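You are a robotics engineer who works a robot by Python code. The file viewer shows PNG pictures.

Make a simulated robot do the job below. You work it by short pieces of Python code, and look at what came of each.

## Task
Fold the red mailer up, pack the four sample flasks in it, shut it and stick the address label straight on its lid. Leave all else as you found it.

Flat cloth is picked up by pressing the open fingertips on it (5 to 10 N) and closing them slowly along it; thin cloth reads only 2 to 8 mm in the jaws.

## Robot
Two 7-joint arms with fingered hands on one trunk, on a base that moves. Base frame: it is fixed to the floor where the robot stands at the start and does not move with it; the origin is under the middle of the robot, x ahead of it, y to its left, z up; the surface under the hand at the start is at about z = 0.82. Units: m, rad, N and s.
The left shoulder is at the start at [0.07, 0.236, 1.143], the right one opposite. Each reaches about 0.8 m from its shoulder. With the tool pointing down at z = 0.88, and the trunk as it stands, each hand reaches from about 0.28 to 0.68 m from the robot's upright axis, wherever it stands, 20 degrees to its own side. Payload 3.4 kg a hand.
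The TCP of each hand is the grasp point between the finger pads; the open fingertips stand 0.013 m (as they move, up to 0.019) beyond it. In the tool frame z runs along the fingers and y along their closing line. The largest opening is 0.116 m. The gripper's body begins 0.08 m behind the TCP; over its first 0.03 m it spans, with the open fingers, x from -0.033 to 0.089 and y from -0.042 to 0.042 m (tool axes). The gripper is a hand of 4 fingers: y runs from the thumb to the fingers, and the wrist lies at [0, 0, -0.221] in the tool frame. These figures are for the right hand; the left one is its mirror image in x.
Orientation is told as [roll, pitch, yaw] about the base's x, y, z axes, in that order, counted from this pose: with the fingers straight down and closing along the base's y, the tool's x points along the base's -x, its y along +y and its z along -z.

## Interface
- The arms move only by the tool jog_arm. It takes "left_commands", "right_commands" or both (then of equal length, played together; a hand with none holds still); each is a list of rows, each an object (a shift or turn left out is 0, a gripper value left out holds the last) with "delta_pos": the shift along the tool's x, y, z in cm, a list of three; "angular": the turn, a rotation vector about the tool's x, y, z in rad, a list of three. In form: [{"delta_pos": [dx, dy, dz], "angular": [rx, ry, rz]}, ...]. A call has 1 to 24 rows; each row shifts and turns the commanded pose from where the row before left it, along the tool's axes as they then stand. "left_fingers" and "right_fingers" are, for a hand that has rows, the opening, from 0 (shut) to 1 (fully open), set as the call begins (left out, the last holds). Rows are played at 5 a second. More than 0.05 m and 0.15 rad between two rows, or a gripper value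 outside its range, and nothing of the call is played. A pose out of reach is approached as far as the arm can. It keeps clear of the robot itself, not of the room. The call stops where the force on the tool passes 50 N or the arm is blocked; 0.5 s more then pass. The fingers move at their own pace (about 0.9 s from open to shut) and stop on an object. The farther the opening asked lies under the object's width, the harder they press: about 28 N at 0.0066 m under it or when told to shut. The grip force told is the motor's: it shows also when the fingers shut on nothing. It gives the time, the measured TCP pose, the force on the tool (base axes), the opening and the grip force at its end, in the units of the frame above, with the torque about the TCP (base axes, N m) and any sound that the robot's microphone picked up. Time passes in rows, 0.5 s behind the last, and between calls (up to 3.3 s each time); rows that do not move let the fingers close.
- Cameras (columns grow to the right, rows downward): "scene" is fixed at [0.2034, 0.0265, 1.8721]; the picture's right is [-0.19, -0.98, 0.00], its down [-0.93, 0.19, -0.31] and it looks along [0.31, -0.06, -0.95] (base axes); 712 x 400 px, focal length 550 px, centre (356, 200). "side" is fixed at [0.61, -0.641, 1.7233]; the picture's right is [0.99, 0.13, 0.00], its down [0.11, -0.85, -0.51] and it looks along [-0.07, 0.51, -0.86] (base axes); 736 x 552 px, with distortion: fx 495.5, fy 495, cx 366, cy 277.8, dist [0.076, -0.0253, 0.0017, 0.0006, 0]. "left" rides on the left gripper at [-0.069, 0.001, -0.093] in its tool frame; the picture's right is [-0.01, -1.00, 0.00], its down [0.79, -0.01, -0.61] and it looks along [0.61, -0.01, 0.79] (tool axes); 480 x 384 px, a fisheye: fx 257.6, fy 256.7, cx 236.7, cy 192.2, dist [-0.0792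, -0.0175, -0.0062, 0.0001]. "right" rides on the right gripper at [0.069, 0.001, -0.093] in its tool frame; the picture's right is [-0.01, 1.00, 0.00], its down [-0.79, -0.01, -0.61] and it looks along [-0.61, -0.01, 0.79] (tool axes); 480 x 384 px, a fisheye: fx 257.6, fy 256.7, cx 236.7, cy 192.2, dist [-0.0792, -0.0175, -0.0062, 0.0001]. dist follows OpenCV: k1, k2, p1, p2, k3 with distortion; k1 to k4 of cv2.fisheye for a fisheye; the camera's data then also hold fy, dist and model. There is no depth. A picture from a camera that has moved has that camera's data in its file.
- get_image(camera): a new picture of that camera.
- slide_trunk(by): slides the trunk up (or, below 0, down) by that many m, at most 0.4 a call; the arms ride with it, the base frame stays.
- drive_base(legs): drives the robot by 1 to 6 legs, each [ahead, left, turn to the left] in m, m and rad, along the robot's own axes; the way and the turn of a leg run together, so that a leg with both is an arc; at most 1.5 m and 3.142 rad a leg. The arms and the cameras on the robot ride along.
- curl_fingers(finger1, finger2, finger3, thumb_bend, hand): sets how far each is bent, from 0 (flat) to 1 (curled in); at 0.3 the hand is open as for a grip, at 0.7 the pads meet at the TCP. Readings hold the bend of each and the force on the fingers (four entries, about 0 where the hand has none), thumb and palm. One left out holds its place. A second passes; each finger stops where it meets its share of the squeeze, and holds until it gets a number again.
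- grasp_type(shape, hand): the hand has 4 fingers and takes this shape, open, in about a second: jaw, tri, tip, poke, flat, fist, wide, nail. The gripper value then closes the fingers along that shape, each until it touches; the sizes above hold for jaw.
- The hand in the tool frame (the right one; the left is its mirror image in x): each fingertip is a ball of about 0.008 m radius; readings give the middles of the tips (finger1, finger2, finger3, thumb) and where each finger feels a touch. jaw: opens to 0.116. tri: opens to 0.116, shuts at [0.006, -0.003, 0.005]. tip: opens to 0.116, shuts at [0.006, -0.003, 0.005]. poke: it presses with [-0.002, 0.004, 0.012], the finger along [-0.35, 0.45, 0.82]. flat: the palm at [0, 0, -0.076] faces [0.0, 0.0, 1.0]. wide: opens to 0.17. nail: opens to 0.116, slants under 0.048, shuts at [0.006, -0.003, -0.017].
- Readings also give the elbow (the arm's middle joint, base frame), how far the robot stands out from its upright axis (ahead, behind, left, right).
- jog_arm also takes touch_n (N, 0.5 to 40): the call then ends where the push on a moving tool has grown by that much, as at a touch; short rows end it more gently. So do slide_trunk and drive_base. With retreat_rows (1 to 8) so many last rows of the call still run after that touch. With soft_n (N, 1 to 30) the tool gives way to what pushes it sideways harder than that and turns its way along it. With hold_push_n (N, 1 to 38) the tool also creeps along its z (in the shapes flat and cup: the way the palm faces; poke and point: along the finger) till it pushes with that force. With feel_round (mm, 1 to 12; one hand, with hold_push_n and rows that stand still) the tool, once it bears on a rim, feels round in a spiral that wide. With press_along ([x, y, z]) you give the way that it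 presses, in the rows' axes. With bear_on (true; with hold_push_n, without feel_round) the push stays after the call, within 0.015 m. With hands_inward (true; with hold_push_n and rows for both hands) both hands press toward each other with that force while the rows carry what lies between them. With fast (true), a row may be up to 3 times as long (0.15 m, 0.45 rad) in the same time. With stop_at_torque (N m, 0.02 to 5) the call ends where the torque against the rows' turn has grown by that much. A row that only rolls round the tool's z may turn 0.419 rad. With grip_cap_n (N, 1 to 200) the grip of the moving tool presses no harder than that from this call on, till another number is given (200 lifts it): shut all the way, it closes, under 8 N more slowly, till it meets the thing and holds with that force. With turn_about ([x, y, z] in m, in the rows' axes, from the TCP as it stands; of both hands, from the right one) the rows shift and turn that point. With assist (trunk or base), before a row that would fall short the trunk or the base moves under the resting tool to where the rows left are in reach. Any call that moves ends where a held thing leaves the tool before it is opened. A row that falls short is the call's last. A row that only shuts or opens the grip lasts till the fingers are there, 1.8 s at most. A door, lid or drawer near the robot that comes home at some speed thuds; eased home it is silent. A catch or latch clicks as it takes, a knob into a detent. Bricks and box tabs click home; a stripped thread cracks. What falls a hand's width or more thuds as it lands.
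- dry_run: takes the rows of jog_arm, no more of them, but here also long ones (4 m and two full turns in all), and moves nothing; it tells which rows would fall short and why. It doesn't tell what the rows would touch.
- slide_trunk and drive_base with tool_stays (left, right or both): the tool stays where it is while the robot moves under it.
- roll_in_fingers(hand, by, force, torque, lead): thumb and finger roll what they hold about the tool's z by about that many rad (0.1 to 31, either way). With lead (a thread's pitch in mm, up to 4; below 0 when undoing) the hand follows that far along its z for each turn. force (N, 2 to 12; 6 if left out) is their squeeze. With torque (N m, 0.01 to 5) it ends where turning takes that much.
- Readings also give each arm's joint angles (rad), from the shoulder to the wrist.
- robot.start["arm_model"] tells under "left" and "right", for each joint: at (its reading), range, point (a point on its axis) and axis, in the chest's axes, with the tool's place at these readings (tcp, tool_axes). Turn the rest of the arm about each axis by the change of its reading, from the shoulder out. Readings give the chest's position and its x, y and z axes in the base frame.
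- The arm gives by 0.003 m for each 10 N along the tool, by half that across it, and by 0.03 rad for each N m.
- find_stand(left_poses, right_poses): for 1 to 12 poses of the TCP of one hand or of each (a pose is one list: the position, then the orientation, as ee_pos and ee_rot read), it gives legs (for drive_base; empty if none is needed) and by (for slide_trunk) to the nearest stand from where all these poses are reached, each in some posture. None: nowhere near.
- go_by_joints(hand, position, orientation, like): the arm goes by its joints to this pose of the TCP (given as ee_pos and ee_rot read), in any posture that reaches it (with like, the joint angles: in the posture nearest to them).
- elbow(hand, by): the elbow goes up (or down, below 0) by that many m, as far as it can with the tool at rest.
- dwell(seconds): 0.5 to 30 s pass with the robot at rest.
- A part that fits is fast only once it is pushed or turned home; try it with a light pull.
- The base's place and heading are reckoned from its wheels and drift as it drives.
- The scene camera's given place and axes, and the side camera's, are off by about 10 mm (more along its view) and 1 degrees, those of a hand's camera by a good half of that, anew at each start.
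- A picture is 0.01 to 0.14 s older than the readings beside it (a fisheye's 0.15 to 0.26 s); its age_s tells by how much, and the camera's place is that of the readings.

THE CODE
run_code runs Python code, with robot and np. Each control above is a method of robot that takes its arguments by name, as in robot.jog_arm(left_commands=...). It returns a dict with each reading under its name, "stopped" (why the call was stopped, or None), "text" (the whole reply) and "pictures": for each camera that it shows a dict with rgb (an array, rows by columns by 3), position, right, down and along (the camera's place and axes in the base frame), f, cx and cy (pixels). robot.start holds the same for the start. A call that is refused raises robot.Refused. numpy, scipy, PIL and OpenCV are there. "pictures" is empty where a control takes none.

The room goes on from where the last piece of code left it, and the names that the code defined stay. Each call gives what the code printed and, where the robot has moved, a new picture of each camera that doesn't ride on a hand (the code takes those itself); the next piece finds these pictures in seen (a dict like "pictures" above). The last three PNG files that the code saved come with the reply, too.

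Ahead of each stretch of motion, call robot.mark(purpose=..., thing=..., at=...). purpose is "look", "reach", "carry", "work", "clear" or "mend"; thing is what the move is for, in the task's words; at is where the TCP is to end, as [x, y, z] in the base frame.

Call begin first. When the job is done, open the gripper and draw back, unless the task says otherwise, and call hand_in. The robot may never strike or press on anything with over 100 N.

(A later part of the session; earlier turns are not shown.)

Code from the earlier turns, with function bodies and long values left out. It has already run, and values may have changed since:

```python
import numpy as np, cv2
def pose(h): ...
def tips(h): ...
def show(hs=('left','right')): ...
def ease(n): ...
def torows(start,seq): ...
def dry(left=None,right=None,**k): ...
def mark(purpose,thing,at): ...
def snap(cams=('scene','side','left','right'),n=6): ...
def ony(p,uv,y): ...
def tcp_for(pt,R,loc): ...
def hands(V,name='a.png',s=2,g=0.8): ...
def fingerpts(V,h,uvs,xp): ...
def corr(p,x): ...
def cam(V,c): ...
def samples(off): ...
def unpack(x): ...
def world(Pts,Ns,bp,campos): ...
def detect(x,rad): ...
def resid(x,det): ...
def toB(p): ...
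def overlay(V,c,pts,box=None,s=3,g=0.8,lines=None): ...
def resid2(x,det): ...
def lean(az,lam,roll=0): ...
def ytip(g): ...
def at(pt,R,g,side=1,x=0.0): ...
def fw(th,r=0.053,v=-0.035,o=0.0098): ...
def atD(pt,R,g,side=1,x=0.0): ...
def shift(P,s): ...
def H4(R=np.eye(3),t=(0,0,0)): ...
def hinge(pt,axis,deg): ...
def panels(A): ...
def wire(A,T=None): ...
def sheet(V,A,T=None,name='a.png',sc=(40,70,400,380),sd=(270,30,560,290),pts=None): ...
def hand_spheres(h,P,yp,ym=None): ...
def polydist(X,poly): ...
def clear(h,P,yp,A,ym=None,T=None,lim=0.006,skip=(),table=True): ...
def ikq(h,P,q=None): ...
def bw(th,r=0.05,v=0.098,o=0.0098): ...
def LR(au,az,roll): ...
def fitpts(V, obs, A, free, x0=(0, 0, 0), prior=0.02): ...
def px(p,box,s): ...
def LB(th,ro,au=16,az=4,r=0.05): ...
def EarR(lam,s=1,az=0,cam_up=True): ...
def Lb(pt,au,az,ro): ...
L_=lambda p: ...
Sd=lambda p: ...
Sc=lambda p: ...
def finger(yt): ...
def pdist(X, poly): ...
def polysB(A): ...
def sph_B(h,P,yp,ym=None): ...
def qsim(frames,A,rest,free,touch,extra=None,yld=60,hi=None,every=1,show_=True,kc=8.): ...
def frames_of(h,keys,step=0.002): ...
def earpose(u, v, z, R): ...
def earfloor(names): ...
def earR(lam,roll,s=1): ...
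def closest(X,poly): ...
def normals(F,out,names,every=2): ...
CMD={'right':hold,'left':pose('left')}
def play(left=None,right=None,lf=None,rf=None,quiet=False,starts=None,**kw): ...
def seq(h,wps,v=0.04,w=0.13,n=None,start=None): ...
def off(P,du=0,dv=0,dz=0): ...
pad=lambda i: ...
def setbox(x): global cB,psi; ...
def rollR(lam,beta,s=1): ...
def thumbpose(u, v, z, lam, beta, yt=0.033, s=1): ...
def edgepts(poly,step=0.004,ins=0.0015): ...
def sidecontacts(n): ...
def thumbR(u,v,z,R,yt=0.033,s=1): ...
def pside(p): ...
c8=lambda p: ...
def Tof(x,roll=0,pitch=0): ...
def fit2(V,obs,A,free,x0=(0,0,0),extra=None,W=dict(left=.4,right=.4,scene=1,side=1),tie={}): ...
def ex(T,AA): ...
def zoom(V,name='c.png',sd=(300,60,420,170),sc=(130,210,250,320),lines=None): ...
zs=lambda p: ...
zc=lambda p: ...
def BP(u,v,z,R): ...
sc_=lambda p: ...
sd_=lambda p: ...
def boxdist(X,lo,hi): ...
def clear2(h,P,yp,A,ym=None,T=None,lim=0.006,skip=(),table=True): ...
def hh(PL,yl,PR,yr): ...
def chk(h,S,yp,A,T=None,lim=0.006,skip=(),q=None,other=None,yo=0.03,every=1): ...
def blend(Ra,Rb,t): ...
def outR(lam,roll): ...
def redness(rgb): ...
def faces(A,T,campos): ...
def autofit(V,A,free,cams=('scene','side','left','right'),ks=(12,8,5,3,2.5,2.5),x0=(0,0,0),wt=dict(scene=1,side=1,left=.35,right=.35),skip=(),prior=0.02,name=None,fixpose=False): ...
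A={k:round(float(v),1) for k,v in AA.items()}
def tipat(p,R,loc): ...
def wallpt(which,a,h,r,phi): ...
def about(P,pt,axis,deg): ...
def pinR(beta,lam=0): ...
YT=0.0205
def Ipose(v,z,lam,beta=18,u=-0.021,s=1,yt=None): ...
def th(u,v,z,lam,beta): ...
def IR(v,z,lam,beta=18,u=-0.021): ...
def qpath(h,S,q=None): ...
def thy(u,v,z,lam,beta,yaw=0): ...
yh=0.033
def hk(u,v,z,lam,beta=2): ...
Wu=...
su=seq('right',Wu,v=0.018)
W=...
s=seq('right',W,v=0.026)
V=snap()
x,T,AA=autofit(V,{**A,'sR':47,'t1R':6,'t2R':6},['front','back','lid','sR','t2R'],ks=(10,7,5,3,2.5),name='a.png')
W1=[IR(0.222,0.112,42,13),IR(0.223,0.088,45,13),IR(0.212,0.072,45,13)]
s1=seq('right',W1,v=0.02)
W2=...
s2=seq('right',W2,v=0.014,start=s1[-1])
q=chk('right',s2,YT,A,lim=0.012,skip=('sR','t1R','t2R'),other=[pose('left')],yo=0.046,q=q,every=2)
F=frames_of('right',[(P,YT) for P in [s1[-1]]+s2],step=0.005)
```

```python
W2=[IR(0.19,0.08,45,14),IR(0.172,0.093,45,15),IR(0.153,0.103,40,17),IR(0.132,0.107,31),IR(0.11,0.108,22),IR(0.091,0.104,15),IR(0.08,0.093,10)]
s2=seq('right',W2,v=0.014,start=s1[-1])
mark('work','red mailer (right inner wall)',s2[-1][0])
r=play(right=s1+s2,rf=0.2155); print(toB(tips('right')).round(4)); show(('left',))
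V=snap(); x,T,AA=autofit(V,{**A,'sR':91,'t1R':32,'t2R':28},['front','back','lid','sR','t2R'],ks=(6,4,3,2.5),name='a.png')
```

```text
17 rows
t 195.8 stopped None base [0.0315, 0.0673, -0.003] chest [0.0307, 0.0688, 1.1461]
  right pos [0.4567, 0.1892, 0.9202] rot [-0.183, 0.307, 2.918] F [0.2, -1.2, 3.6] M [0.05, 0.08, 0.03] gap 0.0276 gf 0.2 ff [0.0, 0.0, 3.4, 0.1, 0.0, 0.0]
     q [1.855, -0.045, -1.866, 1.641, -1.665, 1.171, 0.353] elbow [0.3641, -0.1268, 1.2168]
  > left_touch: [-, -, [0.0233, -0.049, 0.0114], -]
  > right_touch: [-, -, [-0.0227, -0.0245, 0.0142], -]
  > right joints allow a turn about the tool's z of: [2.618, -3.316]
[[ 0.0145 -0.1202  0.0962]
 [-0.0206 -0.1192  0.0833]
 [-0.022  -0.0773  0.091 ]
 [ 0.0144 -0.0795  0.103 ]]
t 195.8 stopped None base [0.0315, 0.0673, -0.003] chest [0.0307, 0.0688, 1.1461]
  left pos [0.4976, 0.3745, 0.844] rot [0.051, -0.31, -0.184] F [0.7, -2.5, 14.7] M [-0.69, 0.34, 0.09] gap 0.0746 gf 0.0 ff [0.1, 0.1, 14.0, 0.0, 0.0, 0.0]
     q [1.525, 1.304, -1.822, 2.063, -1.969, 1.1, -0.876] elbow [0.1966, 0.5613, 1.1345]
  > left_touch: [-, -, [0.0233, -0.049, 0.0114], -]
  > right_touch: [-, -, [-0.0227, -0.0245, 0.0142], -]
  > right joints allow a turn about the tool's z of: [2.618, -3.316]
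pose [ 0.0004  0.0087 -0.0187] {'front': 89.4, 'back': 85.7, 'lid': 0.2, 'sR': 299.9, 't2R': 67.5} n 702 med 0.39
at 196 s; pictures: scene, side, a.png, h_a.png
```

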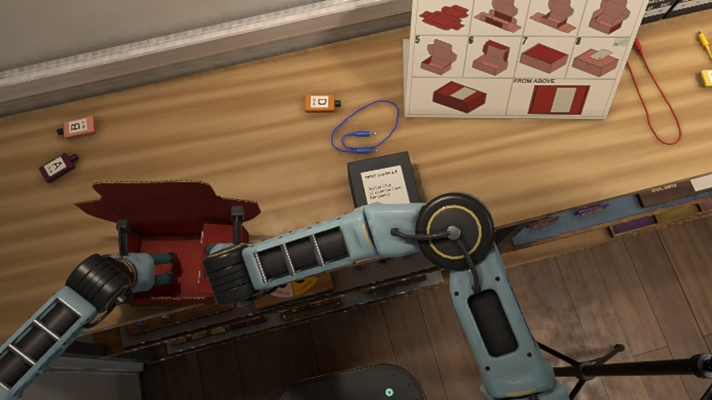

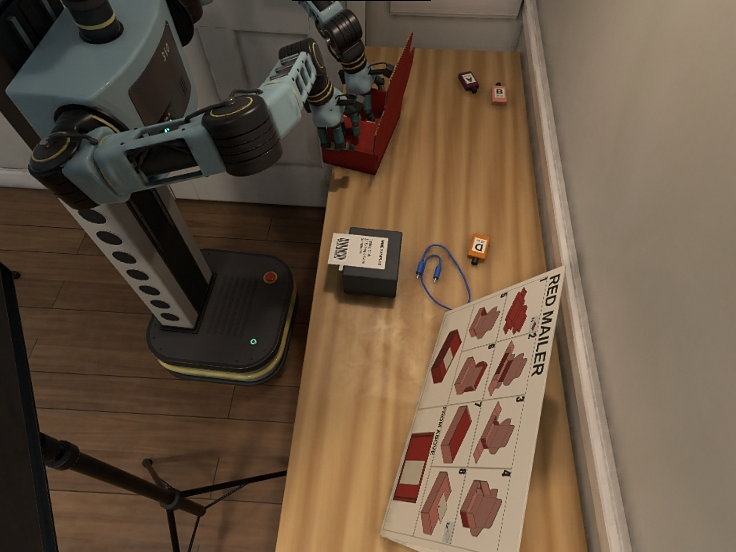

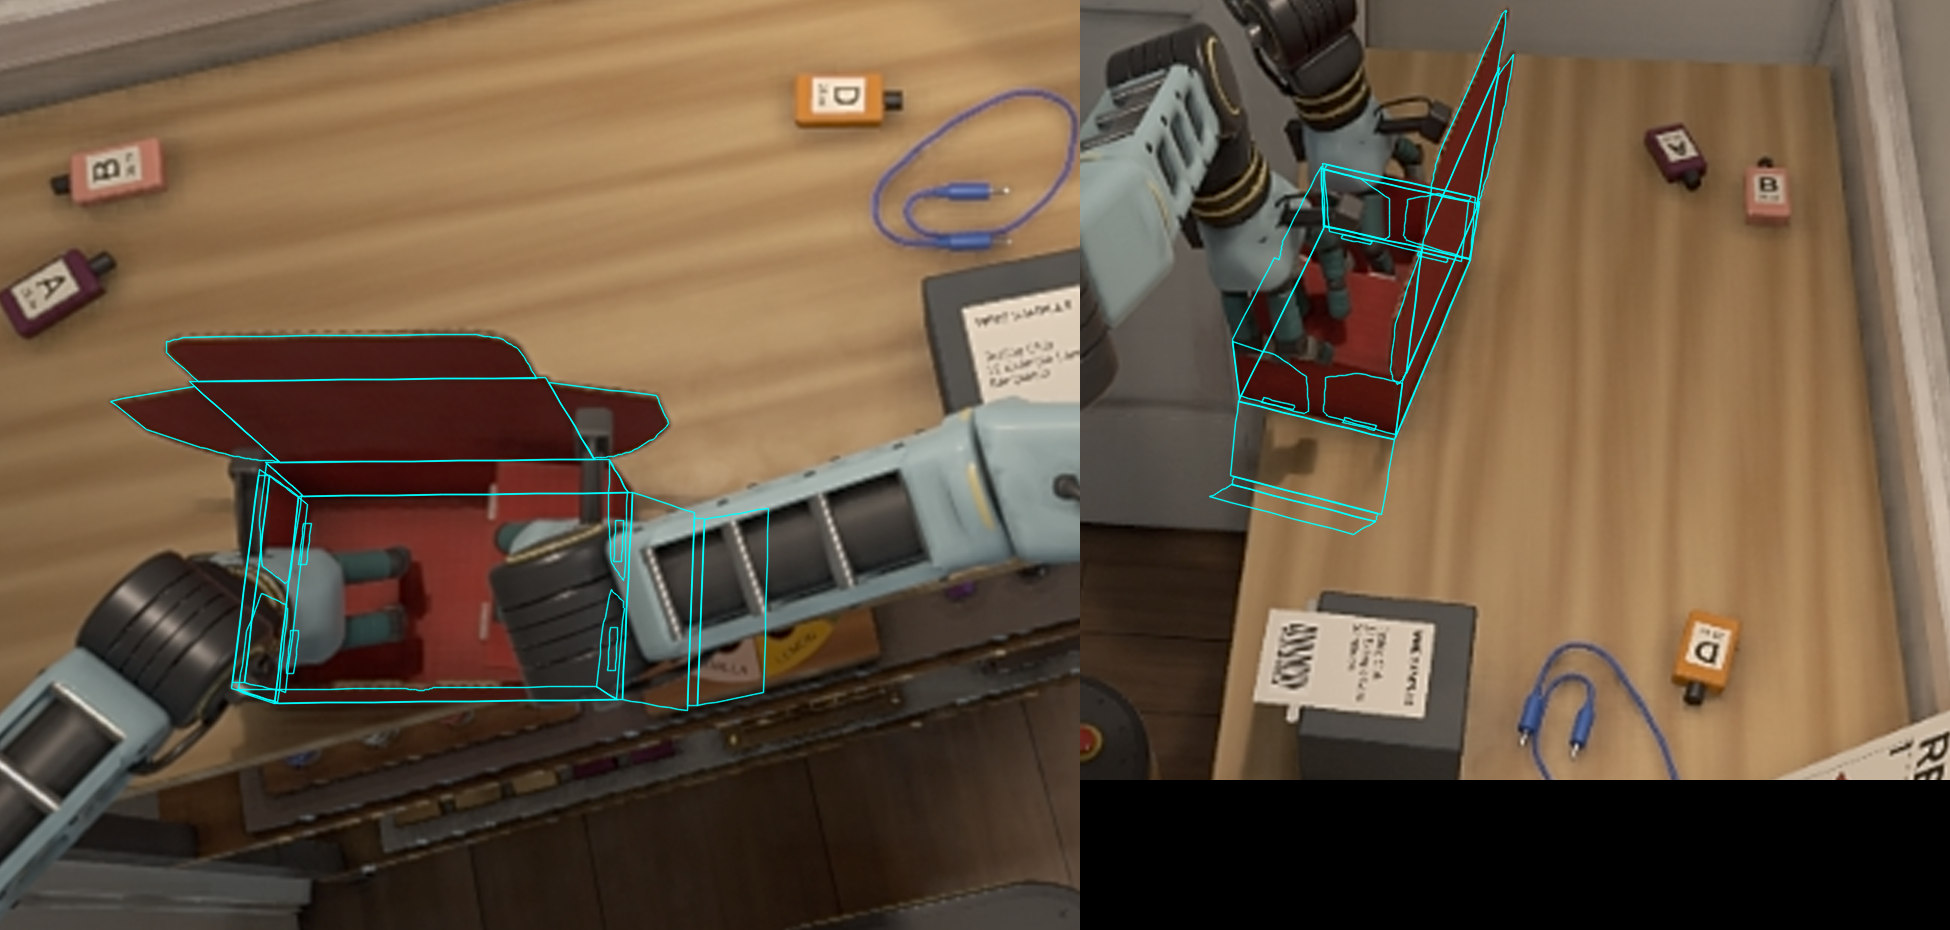

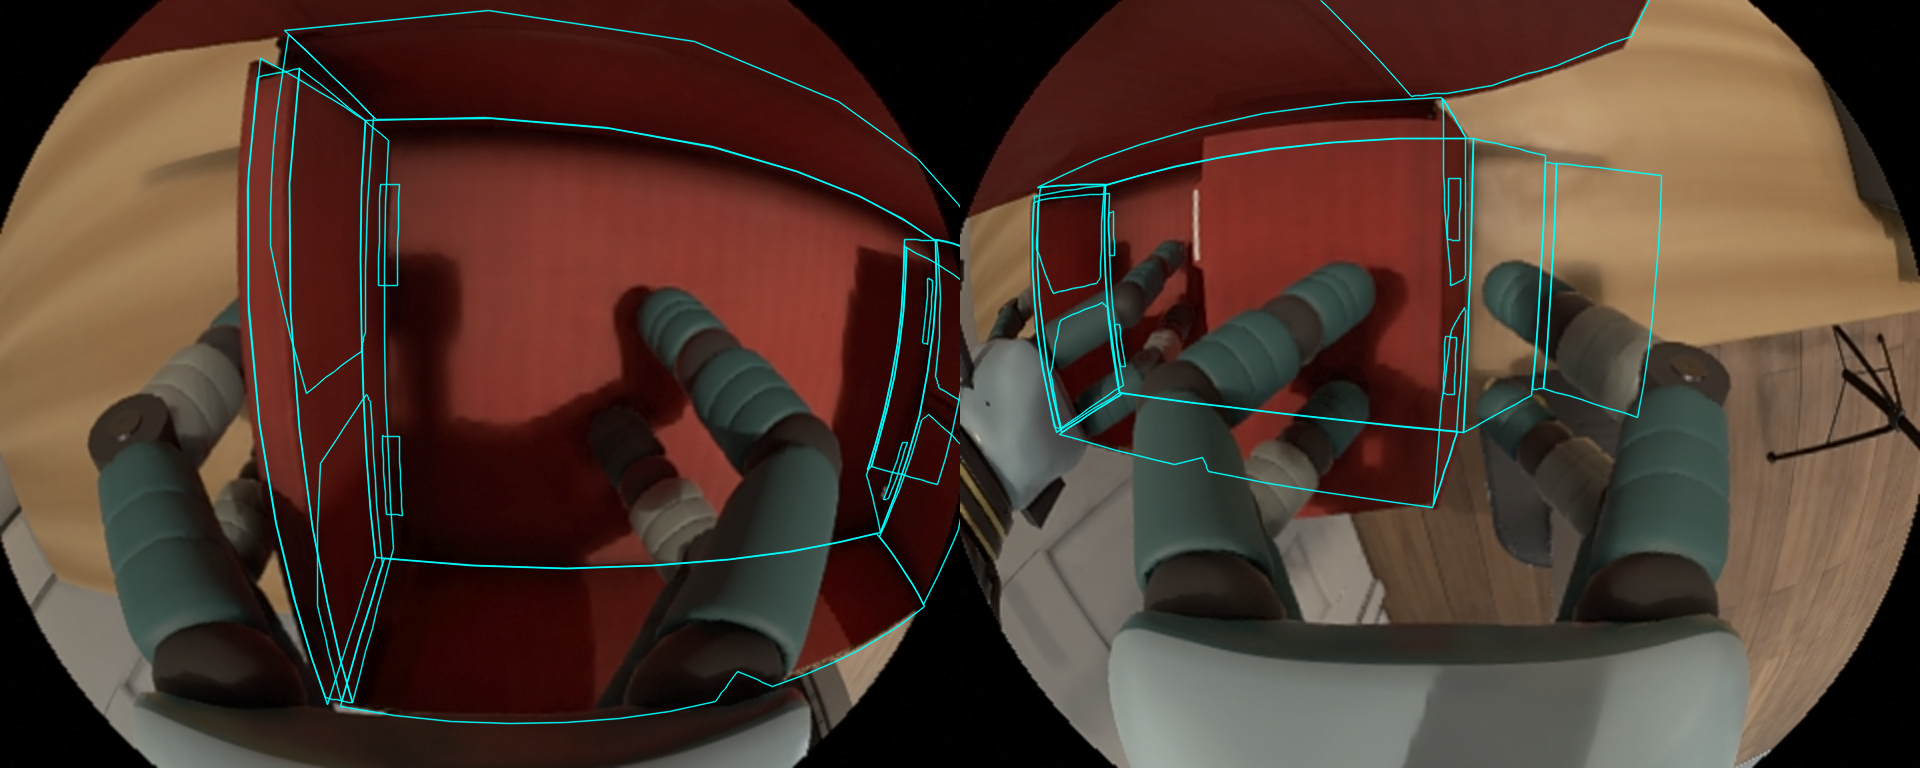

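```python
x,T,AA=autofit(V,{**A,'sR':92,'t1R':30,'t2R':26},['front','back','lid'],x0=(0,0.009,-0.018),ks=(4,3,2.5,2),name='a.png')
```

```text
pose [ 0.0009  0.0096 -0.0195] {'front': 89.2, 'back': 86.3, 'lid': -0.4} n 778 med 0.39
at 196 s; pictures: a.png, h_a.png
```

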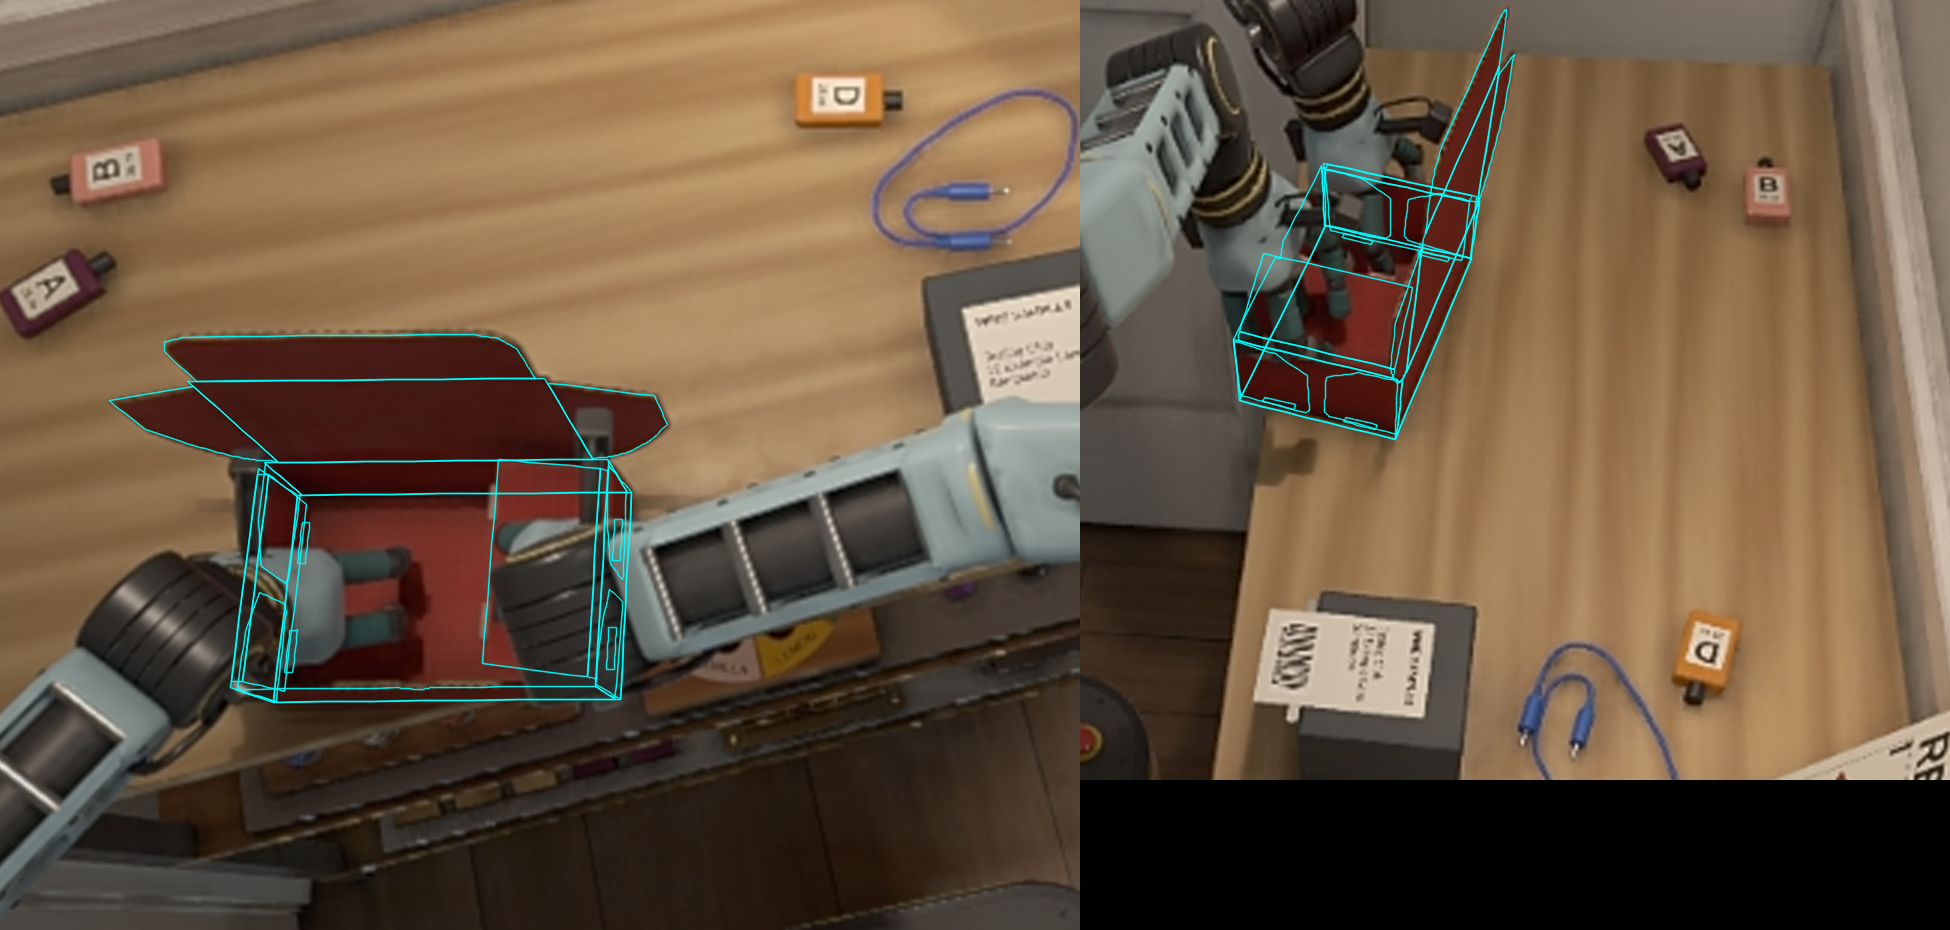

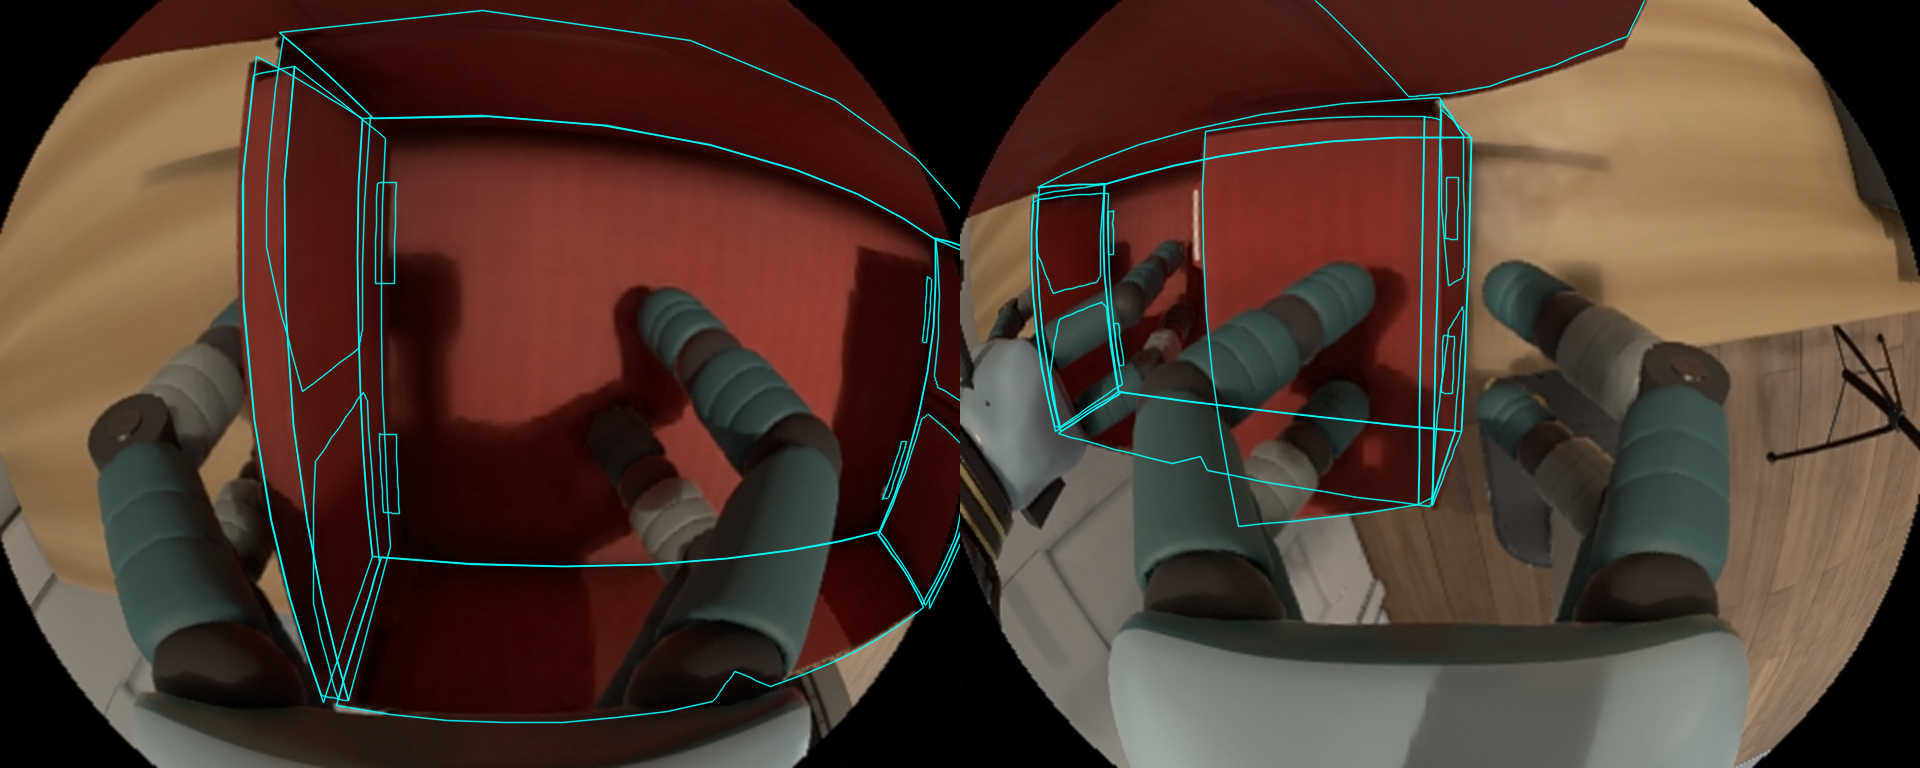

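```python
setbox(x); A.update(front=90,back=85.8,lid=0,sR=92)
s=seq('right',[IR(0.0795,0.087,7),IR(0.0765,0.078,4),IR(0.0775,0.066,1.5)],v=0.009)
mark('work','red mailer (right inner wall)',s[-1][0])
r=play(right=s); print(toB(tips('right')).round(4))
V=snap(); x,T,AA=autofit(V,{**A,'sR':91,'t1R':60,'t2R':52},['front','back','lid'],ks=(5,4,3,2.5),name='a.png')
```

```text
box [0.4809 0.2967 0.823 ] -0.1913
5 rows
t 197.9 stopped None base [0.0315, 0.0674, -0.003] chest [0.0317, 0.0707, 1.1465]
  right pos [0.4576, 0.2046, 0.8965] rot [-0.035, 0.312, 2.948] F [-0.9, 0.1, 3.6] M [0.1, 0.03, 0.05] gap 0.0265 gf 0.2 ff [0.1, 0.0, 3.4, 0.0, 0.0, 0.0]
     q [1.805, -0.218, -1.899, 1.422, -1.6, 1.276, 0.272] elbow [0.3547, -0.0826, 1.2005]
  > left_touch: [-, -, [0.0229, -0.0466, 0.0108], -]
  > right_touch: [-, -, [-0.0231, -0.0225, 0.0137], -]
  > right joints allow a turn about the tool's z of: [2.618, -3.142]
[[ 0.0138 -0.1144  0.0753]
 [-0.0212 -0.1154  0.0624]
 [-0.0219 -0.0736  0.0633]
 [ 0.0136 -0.0732  0.0763]]
pose [-0.0003  0.0014  0.0022] {'front': 89.7, 'back': 85.9, 'lid': 0.2} n 768 med 0.35
at 198 s; pictures: scene, side, a.png, h_a.png
```

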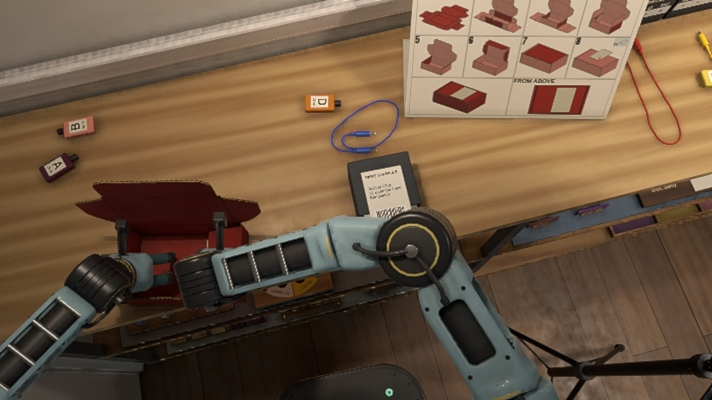

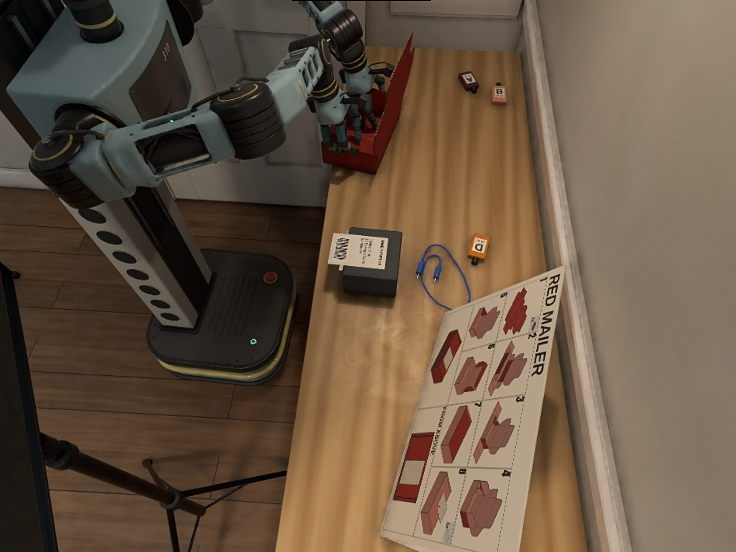

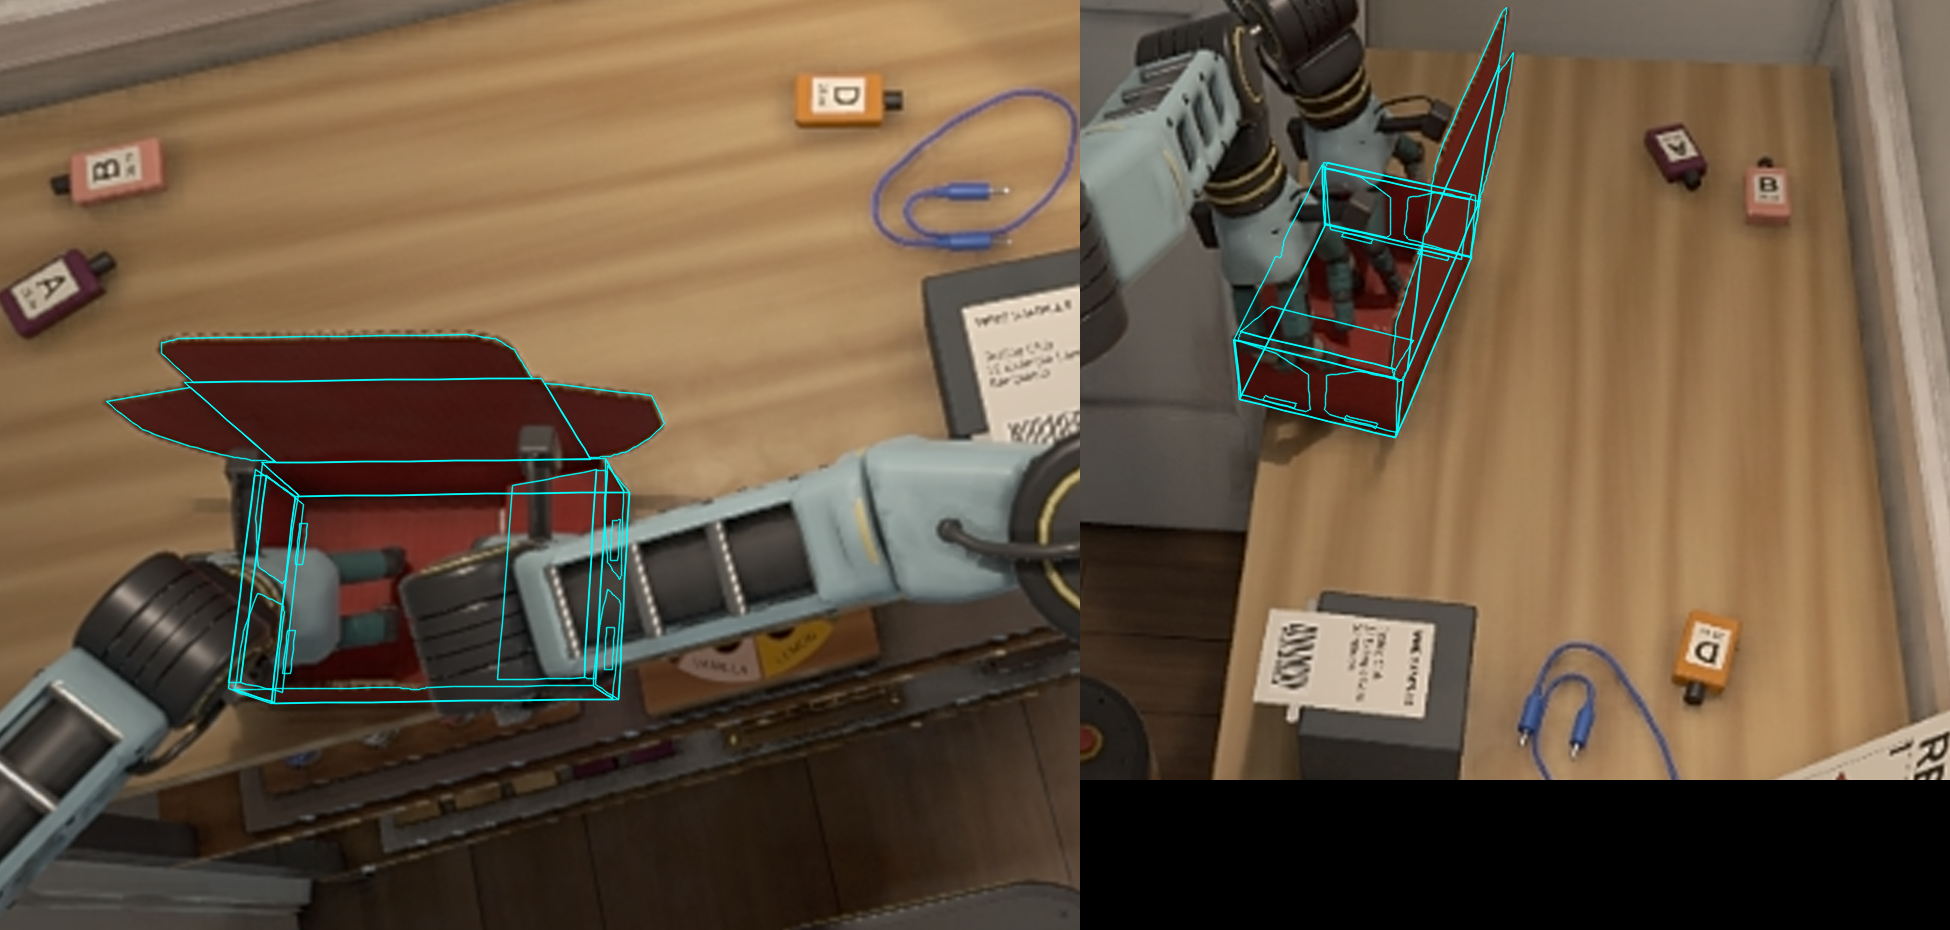

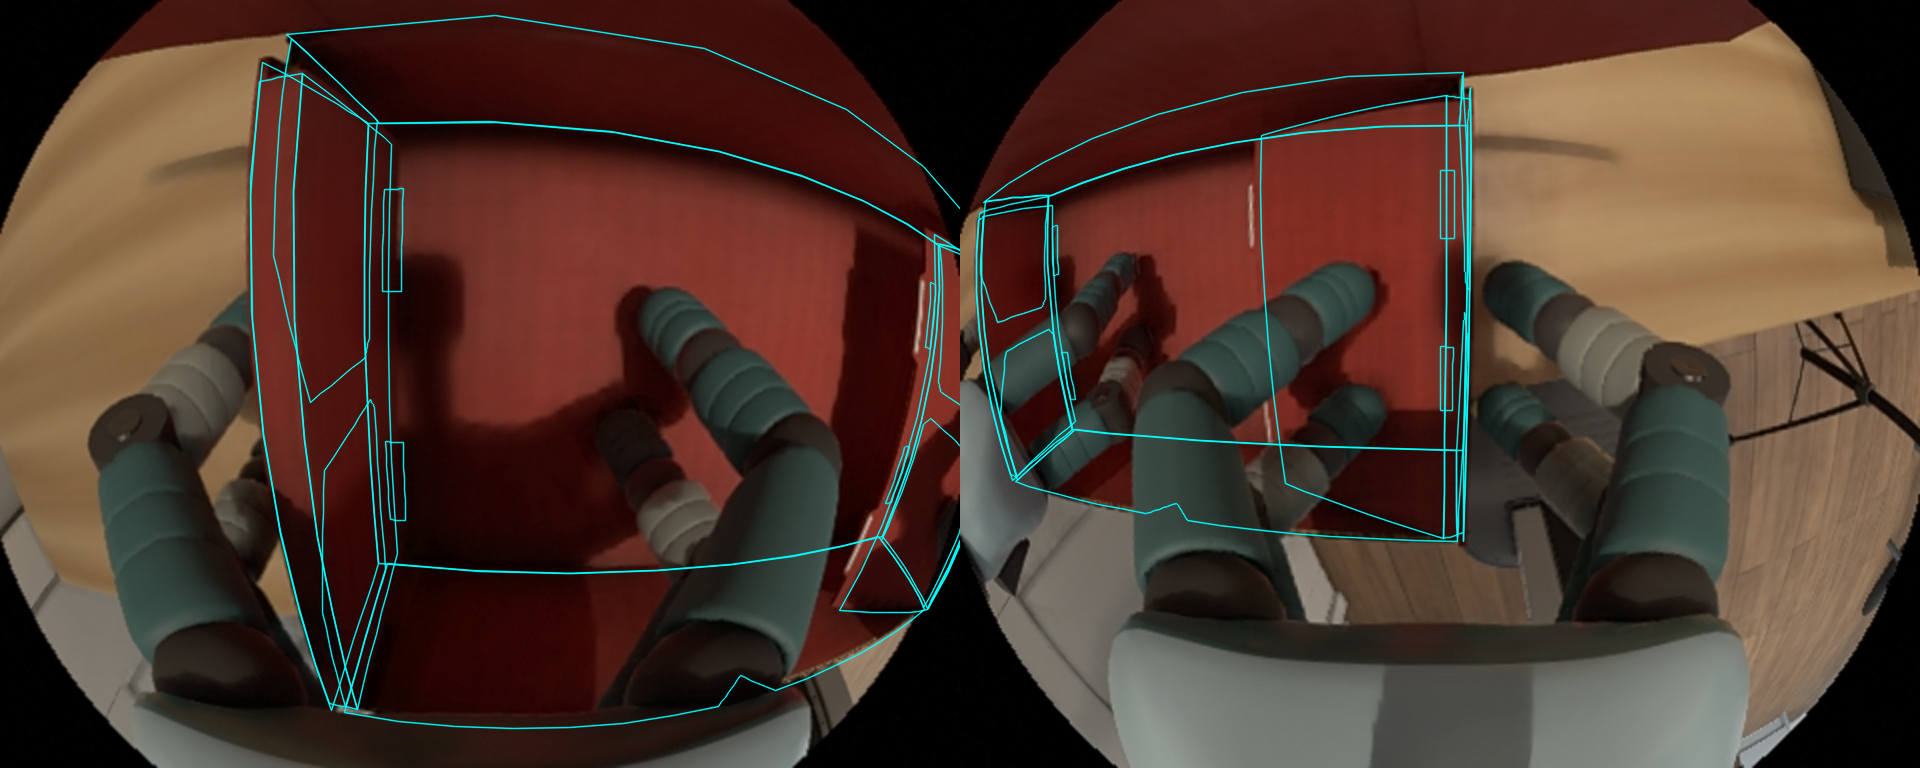

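```python
setbox(x)
s=seq('right',[IR(0.081,0.054,0.5),IR(0.082,0.033,0)],v=0.006)
mark('work','red mailer (right inner wall)',s[-1][0])
r=play(right=s,touch_n=18); print(toB(tips('right')).round(4),toB(pose('right')[0]).round(4),toB(CMD['right'][0]).round(4))
if not r['stopped'] and np.linalg.norm(r['right_wrist_force'])<10:
    R0=CMD['right']; dv=-0.1062-toB(pose('right')[0])[1]; print(dv)
    s=[off(R0,0,dv*t,-0.002*t) for t in(0.3,0.6,0.85,1)]; s+=[s[-1]]*3
    r=play(right=s,rf=0.0,grip_cap_n=12); print(toB(tips('right')).round(4))
V=snap(); x,T,AA=autofit(V,{**A,'sR':90,'t1R':90,'t2R':88},['front','back','lid'],ks=(5,4,3,2.5),name='a.png')
```

```text
box [0.4808 0.2982 0.823 ] -0.1891
7 rows
t 200.0 stopped None base [0.0315, 0.0673, -0.003] chest [0.0315, 0.0702, 1.1464]
  right pos [0.4576, 0.2006, 0.8639] rot [-0.003, 0.307, 2.959] F [0.4, 1.6, 2.9] M [0.05, 0.02, 0.0] gap 0.026 gf 0.1 ff [0.3, 0.3, 2.7, 0.0, 0.0, 0.0]
     q [1.745, -0.257, -1.957, 1.375, -1.627, 1.255, 0.269] elbow [0.3552, -0.0721, 1.1818]
  > left_touch: [-, -, [0.0227, -0.0577, 0.0113], -]
  > right_touch: [[0.0189, 0.0129, 0.0053], -, [-0.0191, -0.0139, 0.008], -]
  > right joints allow a turn about the tool's z of: [2.793, -3.142]
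[[ 0.0156 -0.1212  0.0421]
 [-0.0205 -0.1211  0.0305]
 [-0.021  -0.0793  0.0301]
 [ 0.0145 -0.0785  0.0429]] [-0.0045 -0.1002  0.0409] [-0.0035 -0.1025  0.0408]
-0.0059938249780037145
7 rows
t 202.1 stopped None base [0.0315, 0.0673, -0.003] chest [0.0317, 0.07, 1.1466]
  right pos [0.4564, 0.1947, 0.8609] rot [-0.004, 0.31, 2.956] F [2.9, 4.3, 0.3] M [0.07, 0.0, -0.01] gap 0.0196 gf 11.5 ff [7.7, 8.2, 10.9, 0.1, 9.9, 0.0]
     q [1.747, -0.237, -1.963, 1.407, -1.639, 1.244, 0.286] elbow [0.36, -0.0788, 1.1825]
  > left_mean force: [-1.45, -4.93, 14.26]
  > left_touch: [-, -, [0.0227, -0.0522, 0.0118], -]
  > right_mean force: [2.05, 4.45, 0.37]
  > right_touch: [[0.0191, 0.0082, 0.0025], [-0.019, 0.0077, 0.0029], [-0.019, -0.0136, 0.0064], [0.0182, -0.0094, 0.0051]]
  > right joints allow a turn about the tool's z of: [2.793, -3.142]
[[ 0.0149 -0.1192  0.0408]
 [-0.0219 -0.1199  0.0298]
 [-0.0216 -0.0869  0.0281]
 [ 0.0146 -0.0913  0.0408]]
pose [-0.0005 -0.0057  0.001 ] {'front': 91.3, 'back': 85.4, 'lid': 0.8} n 752 med 0.4
at 202 s; pictures: scene, side, a.png, h_a.png
```

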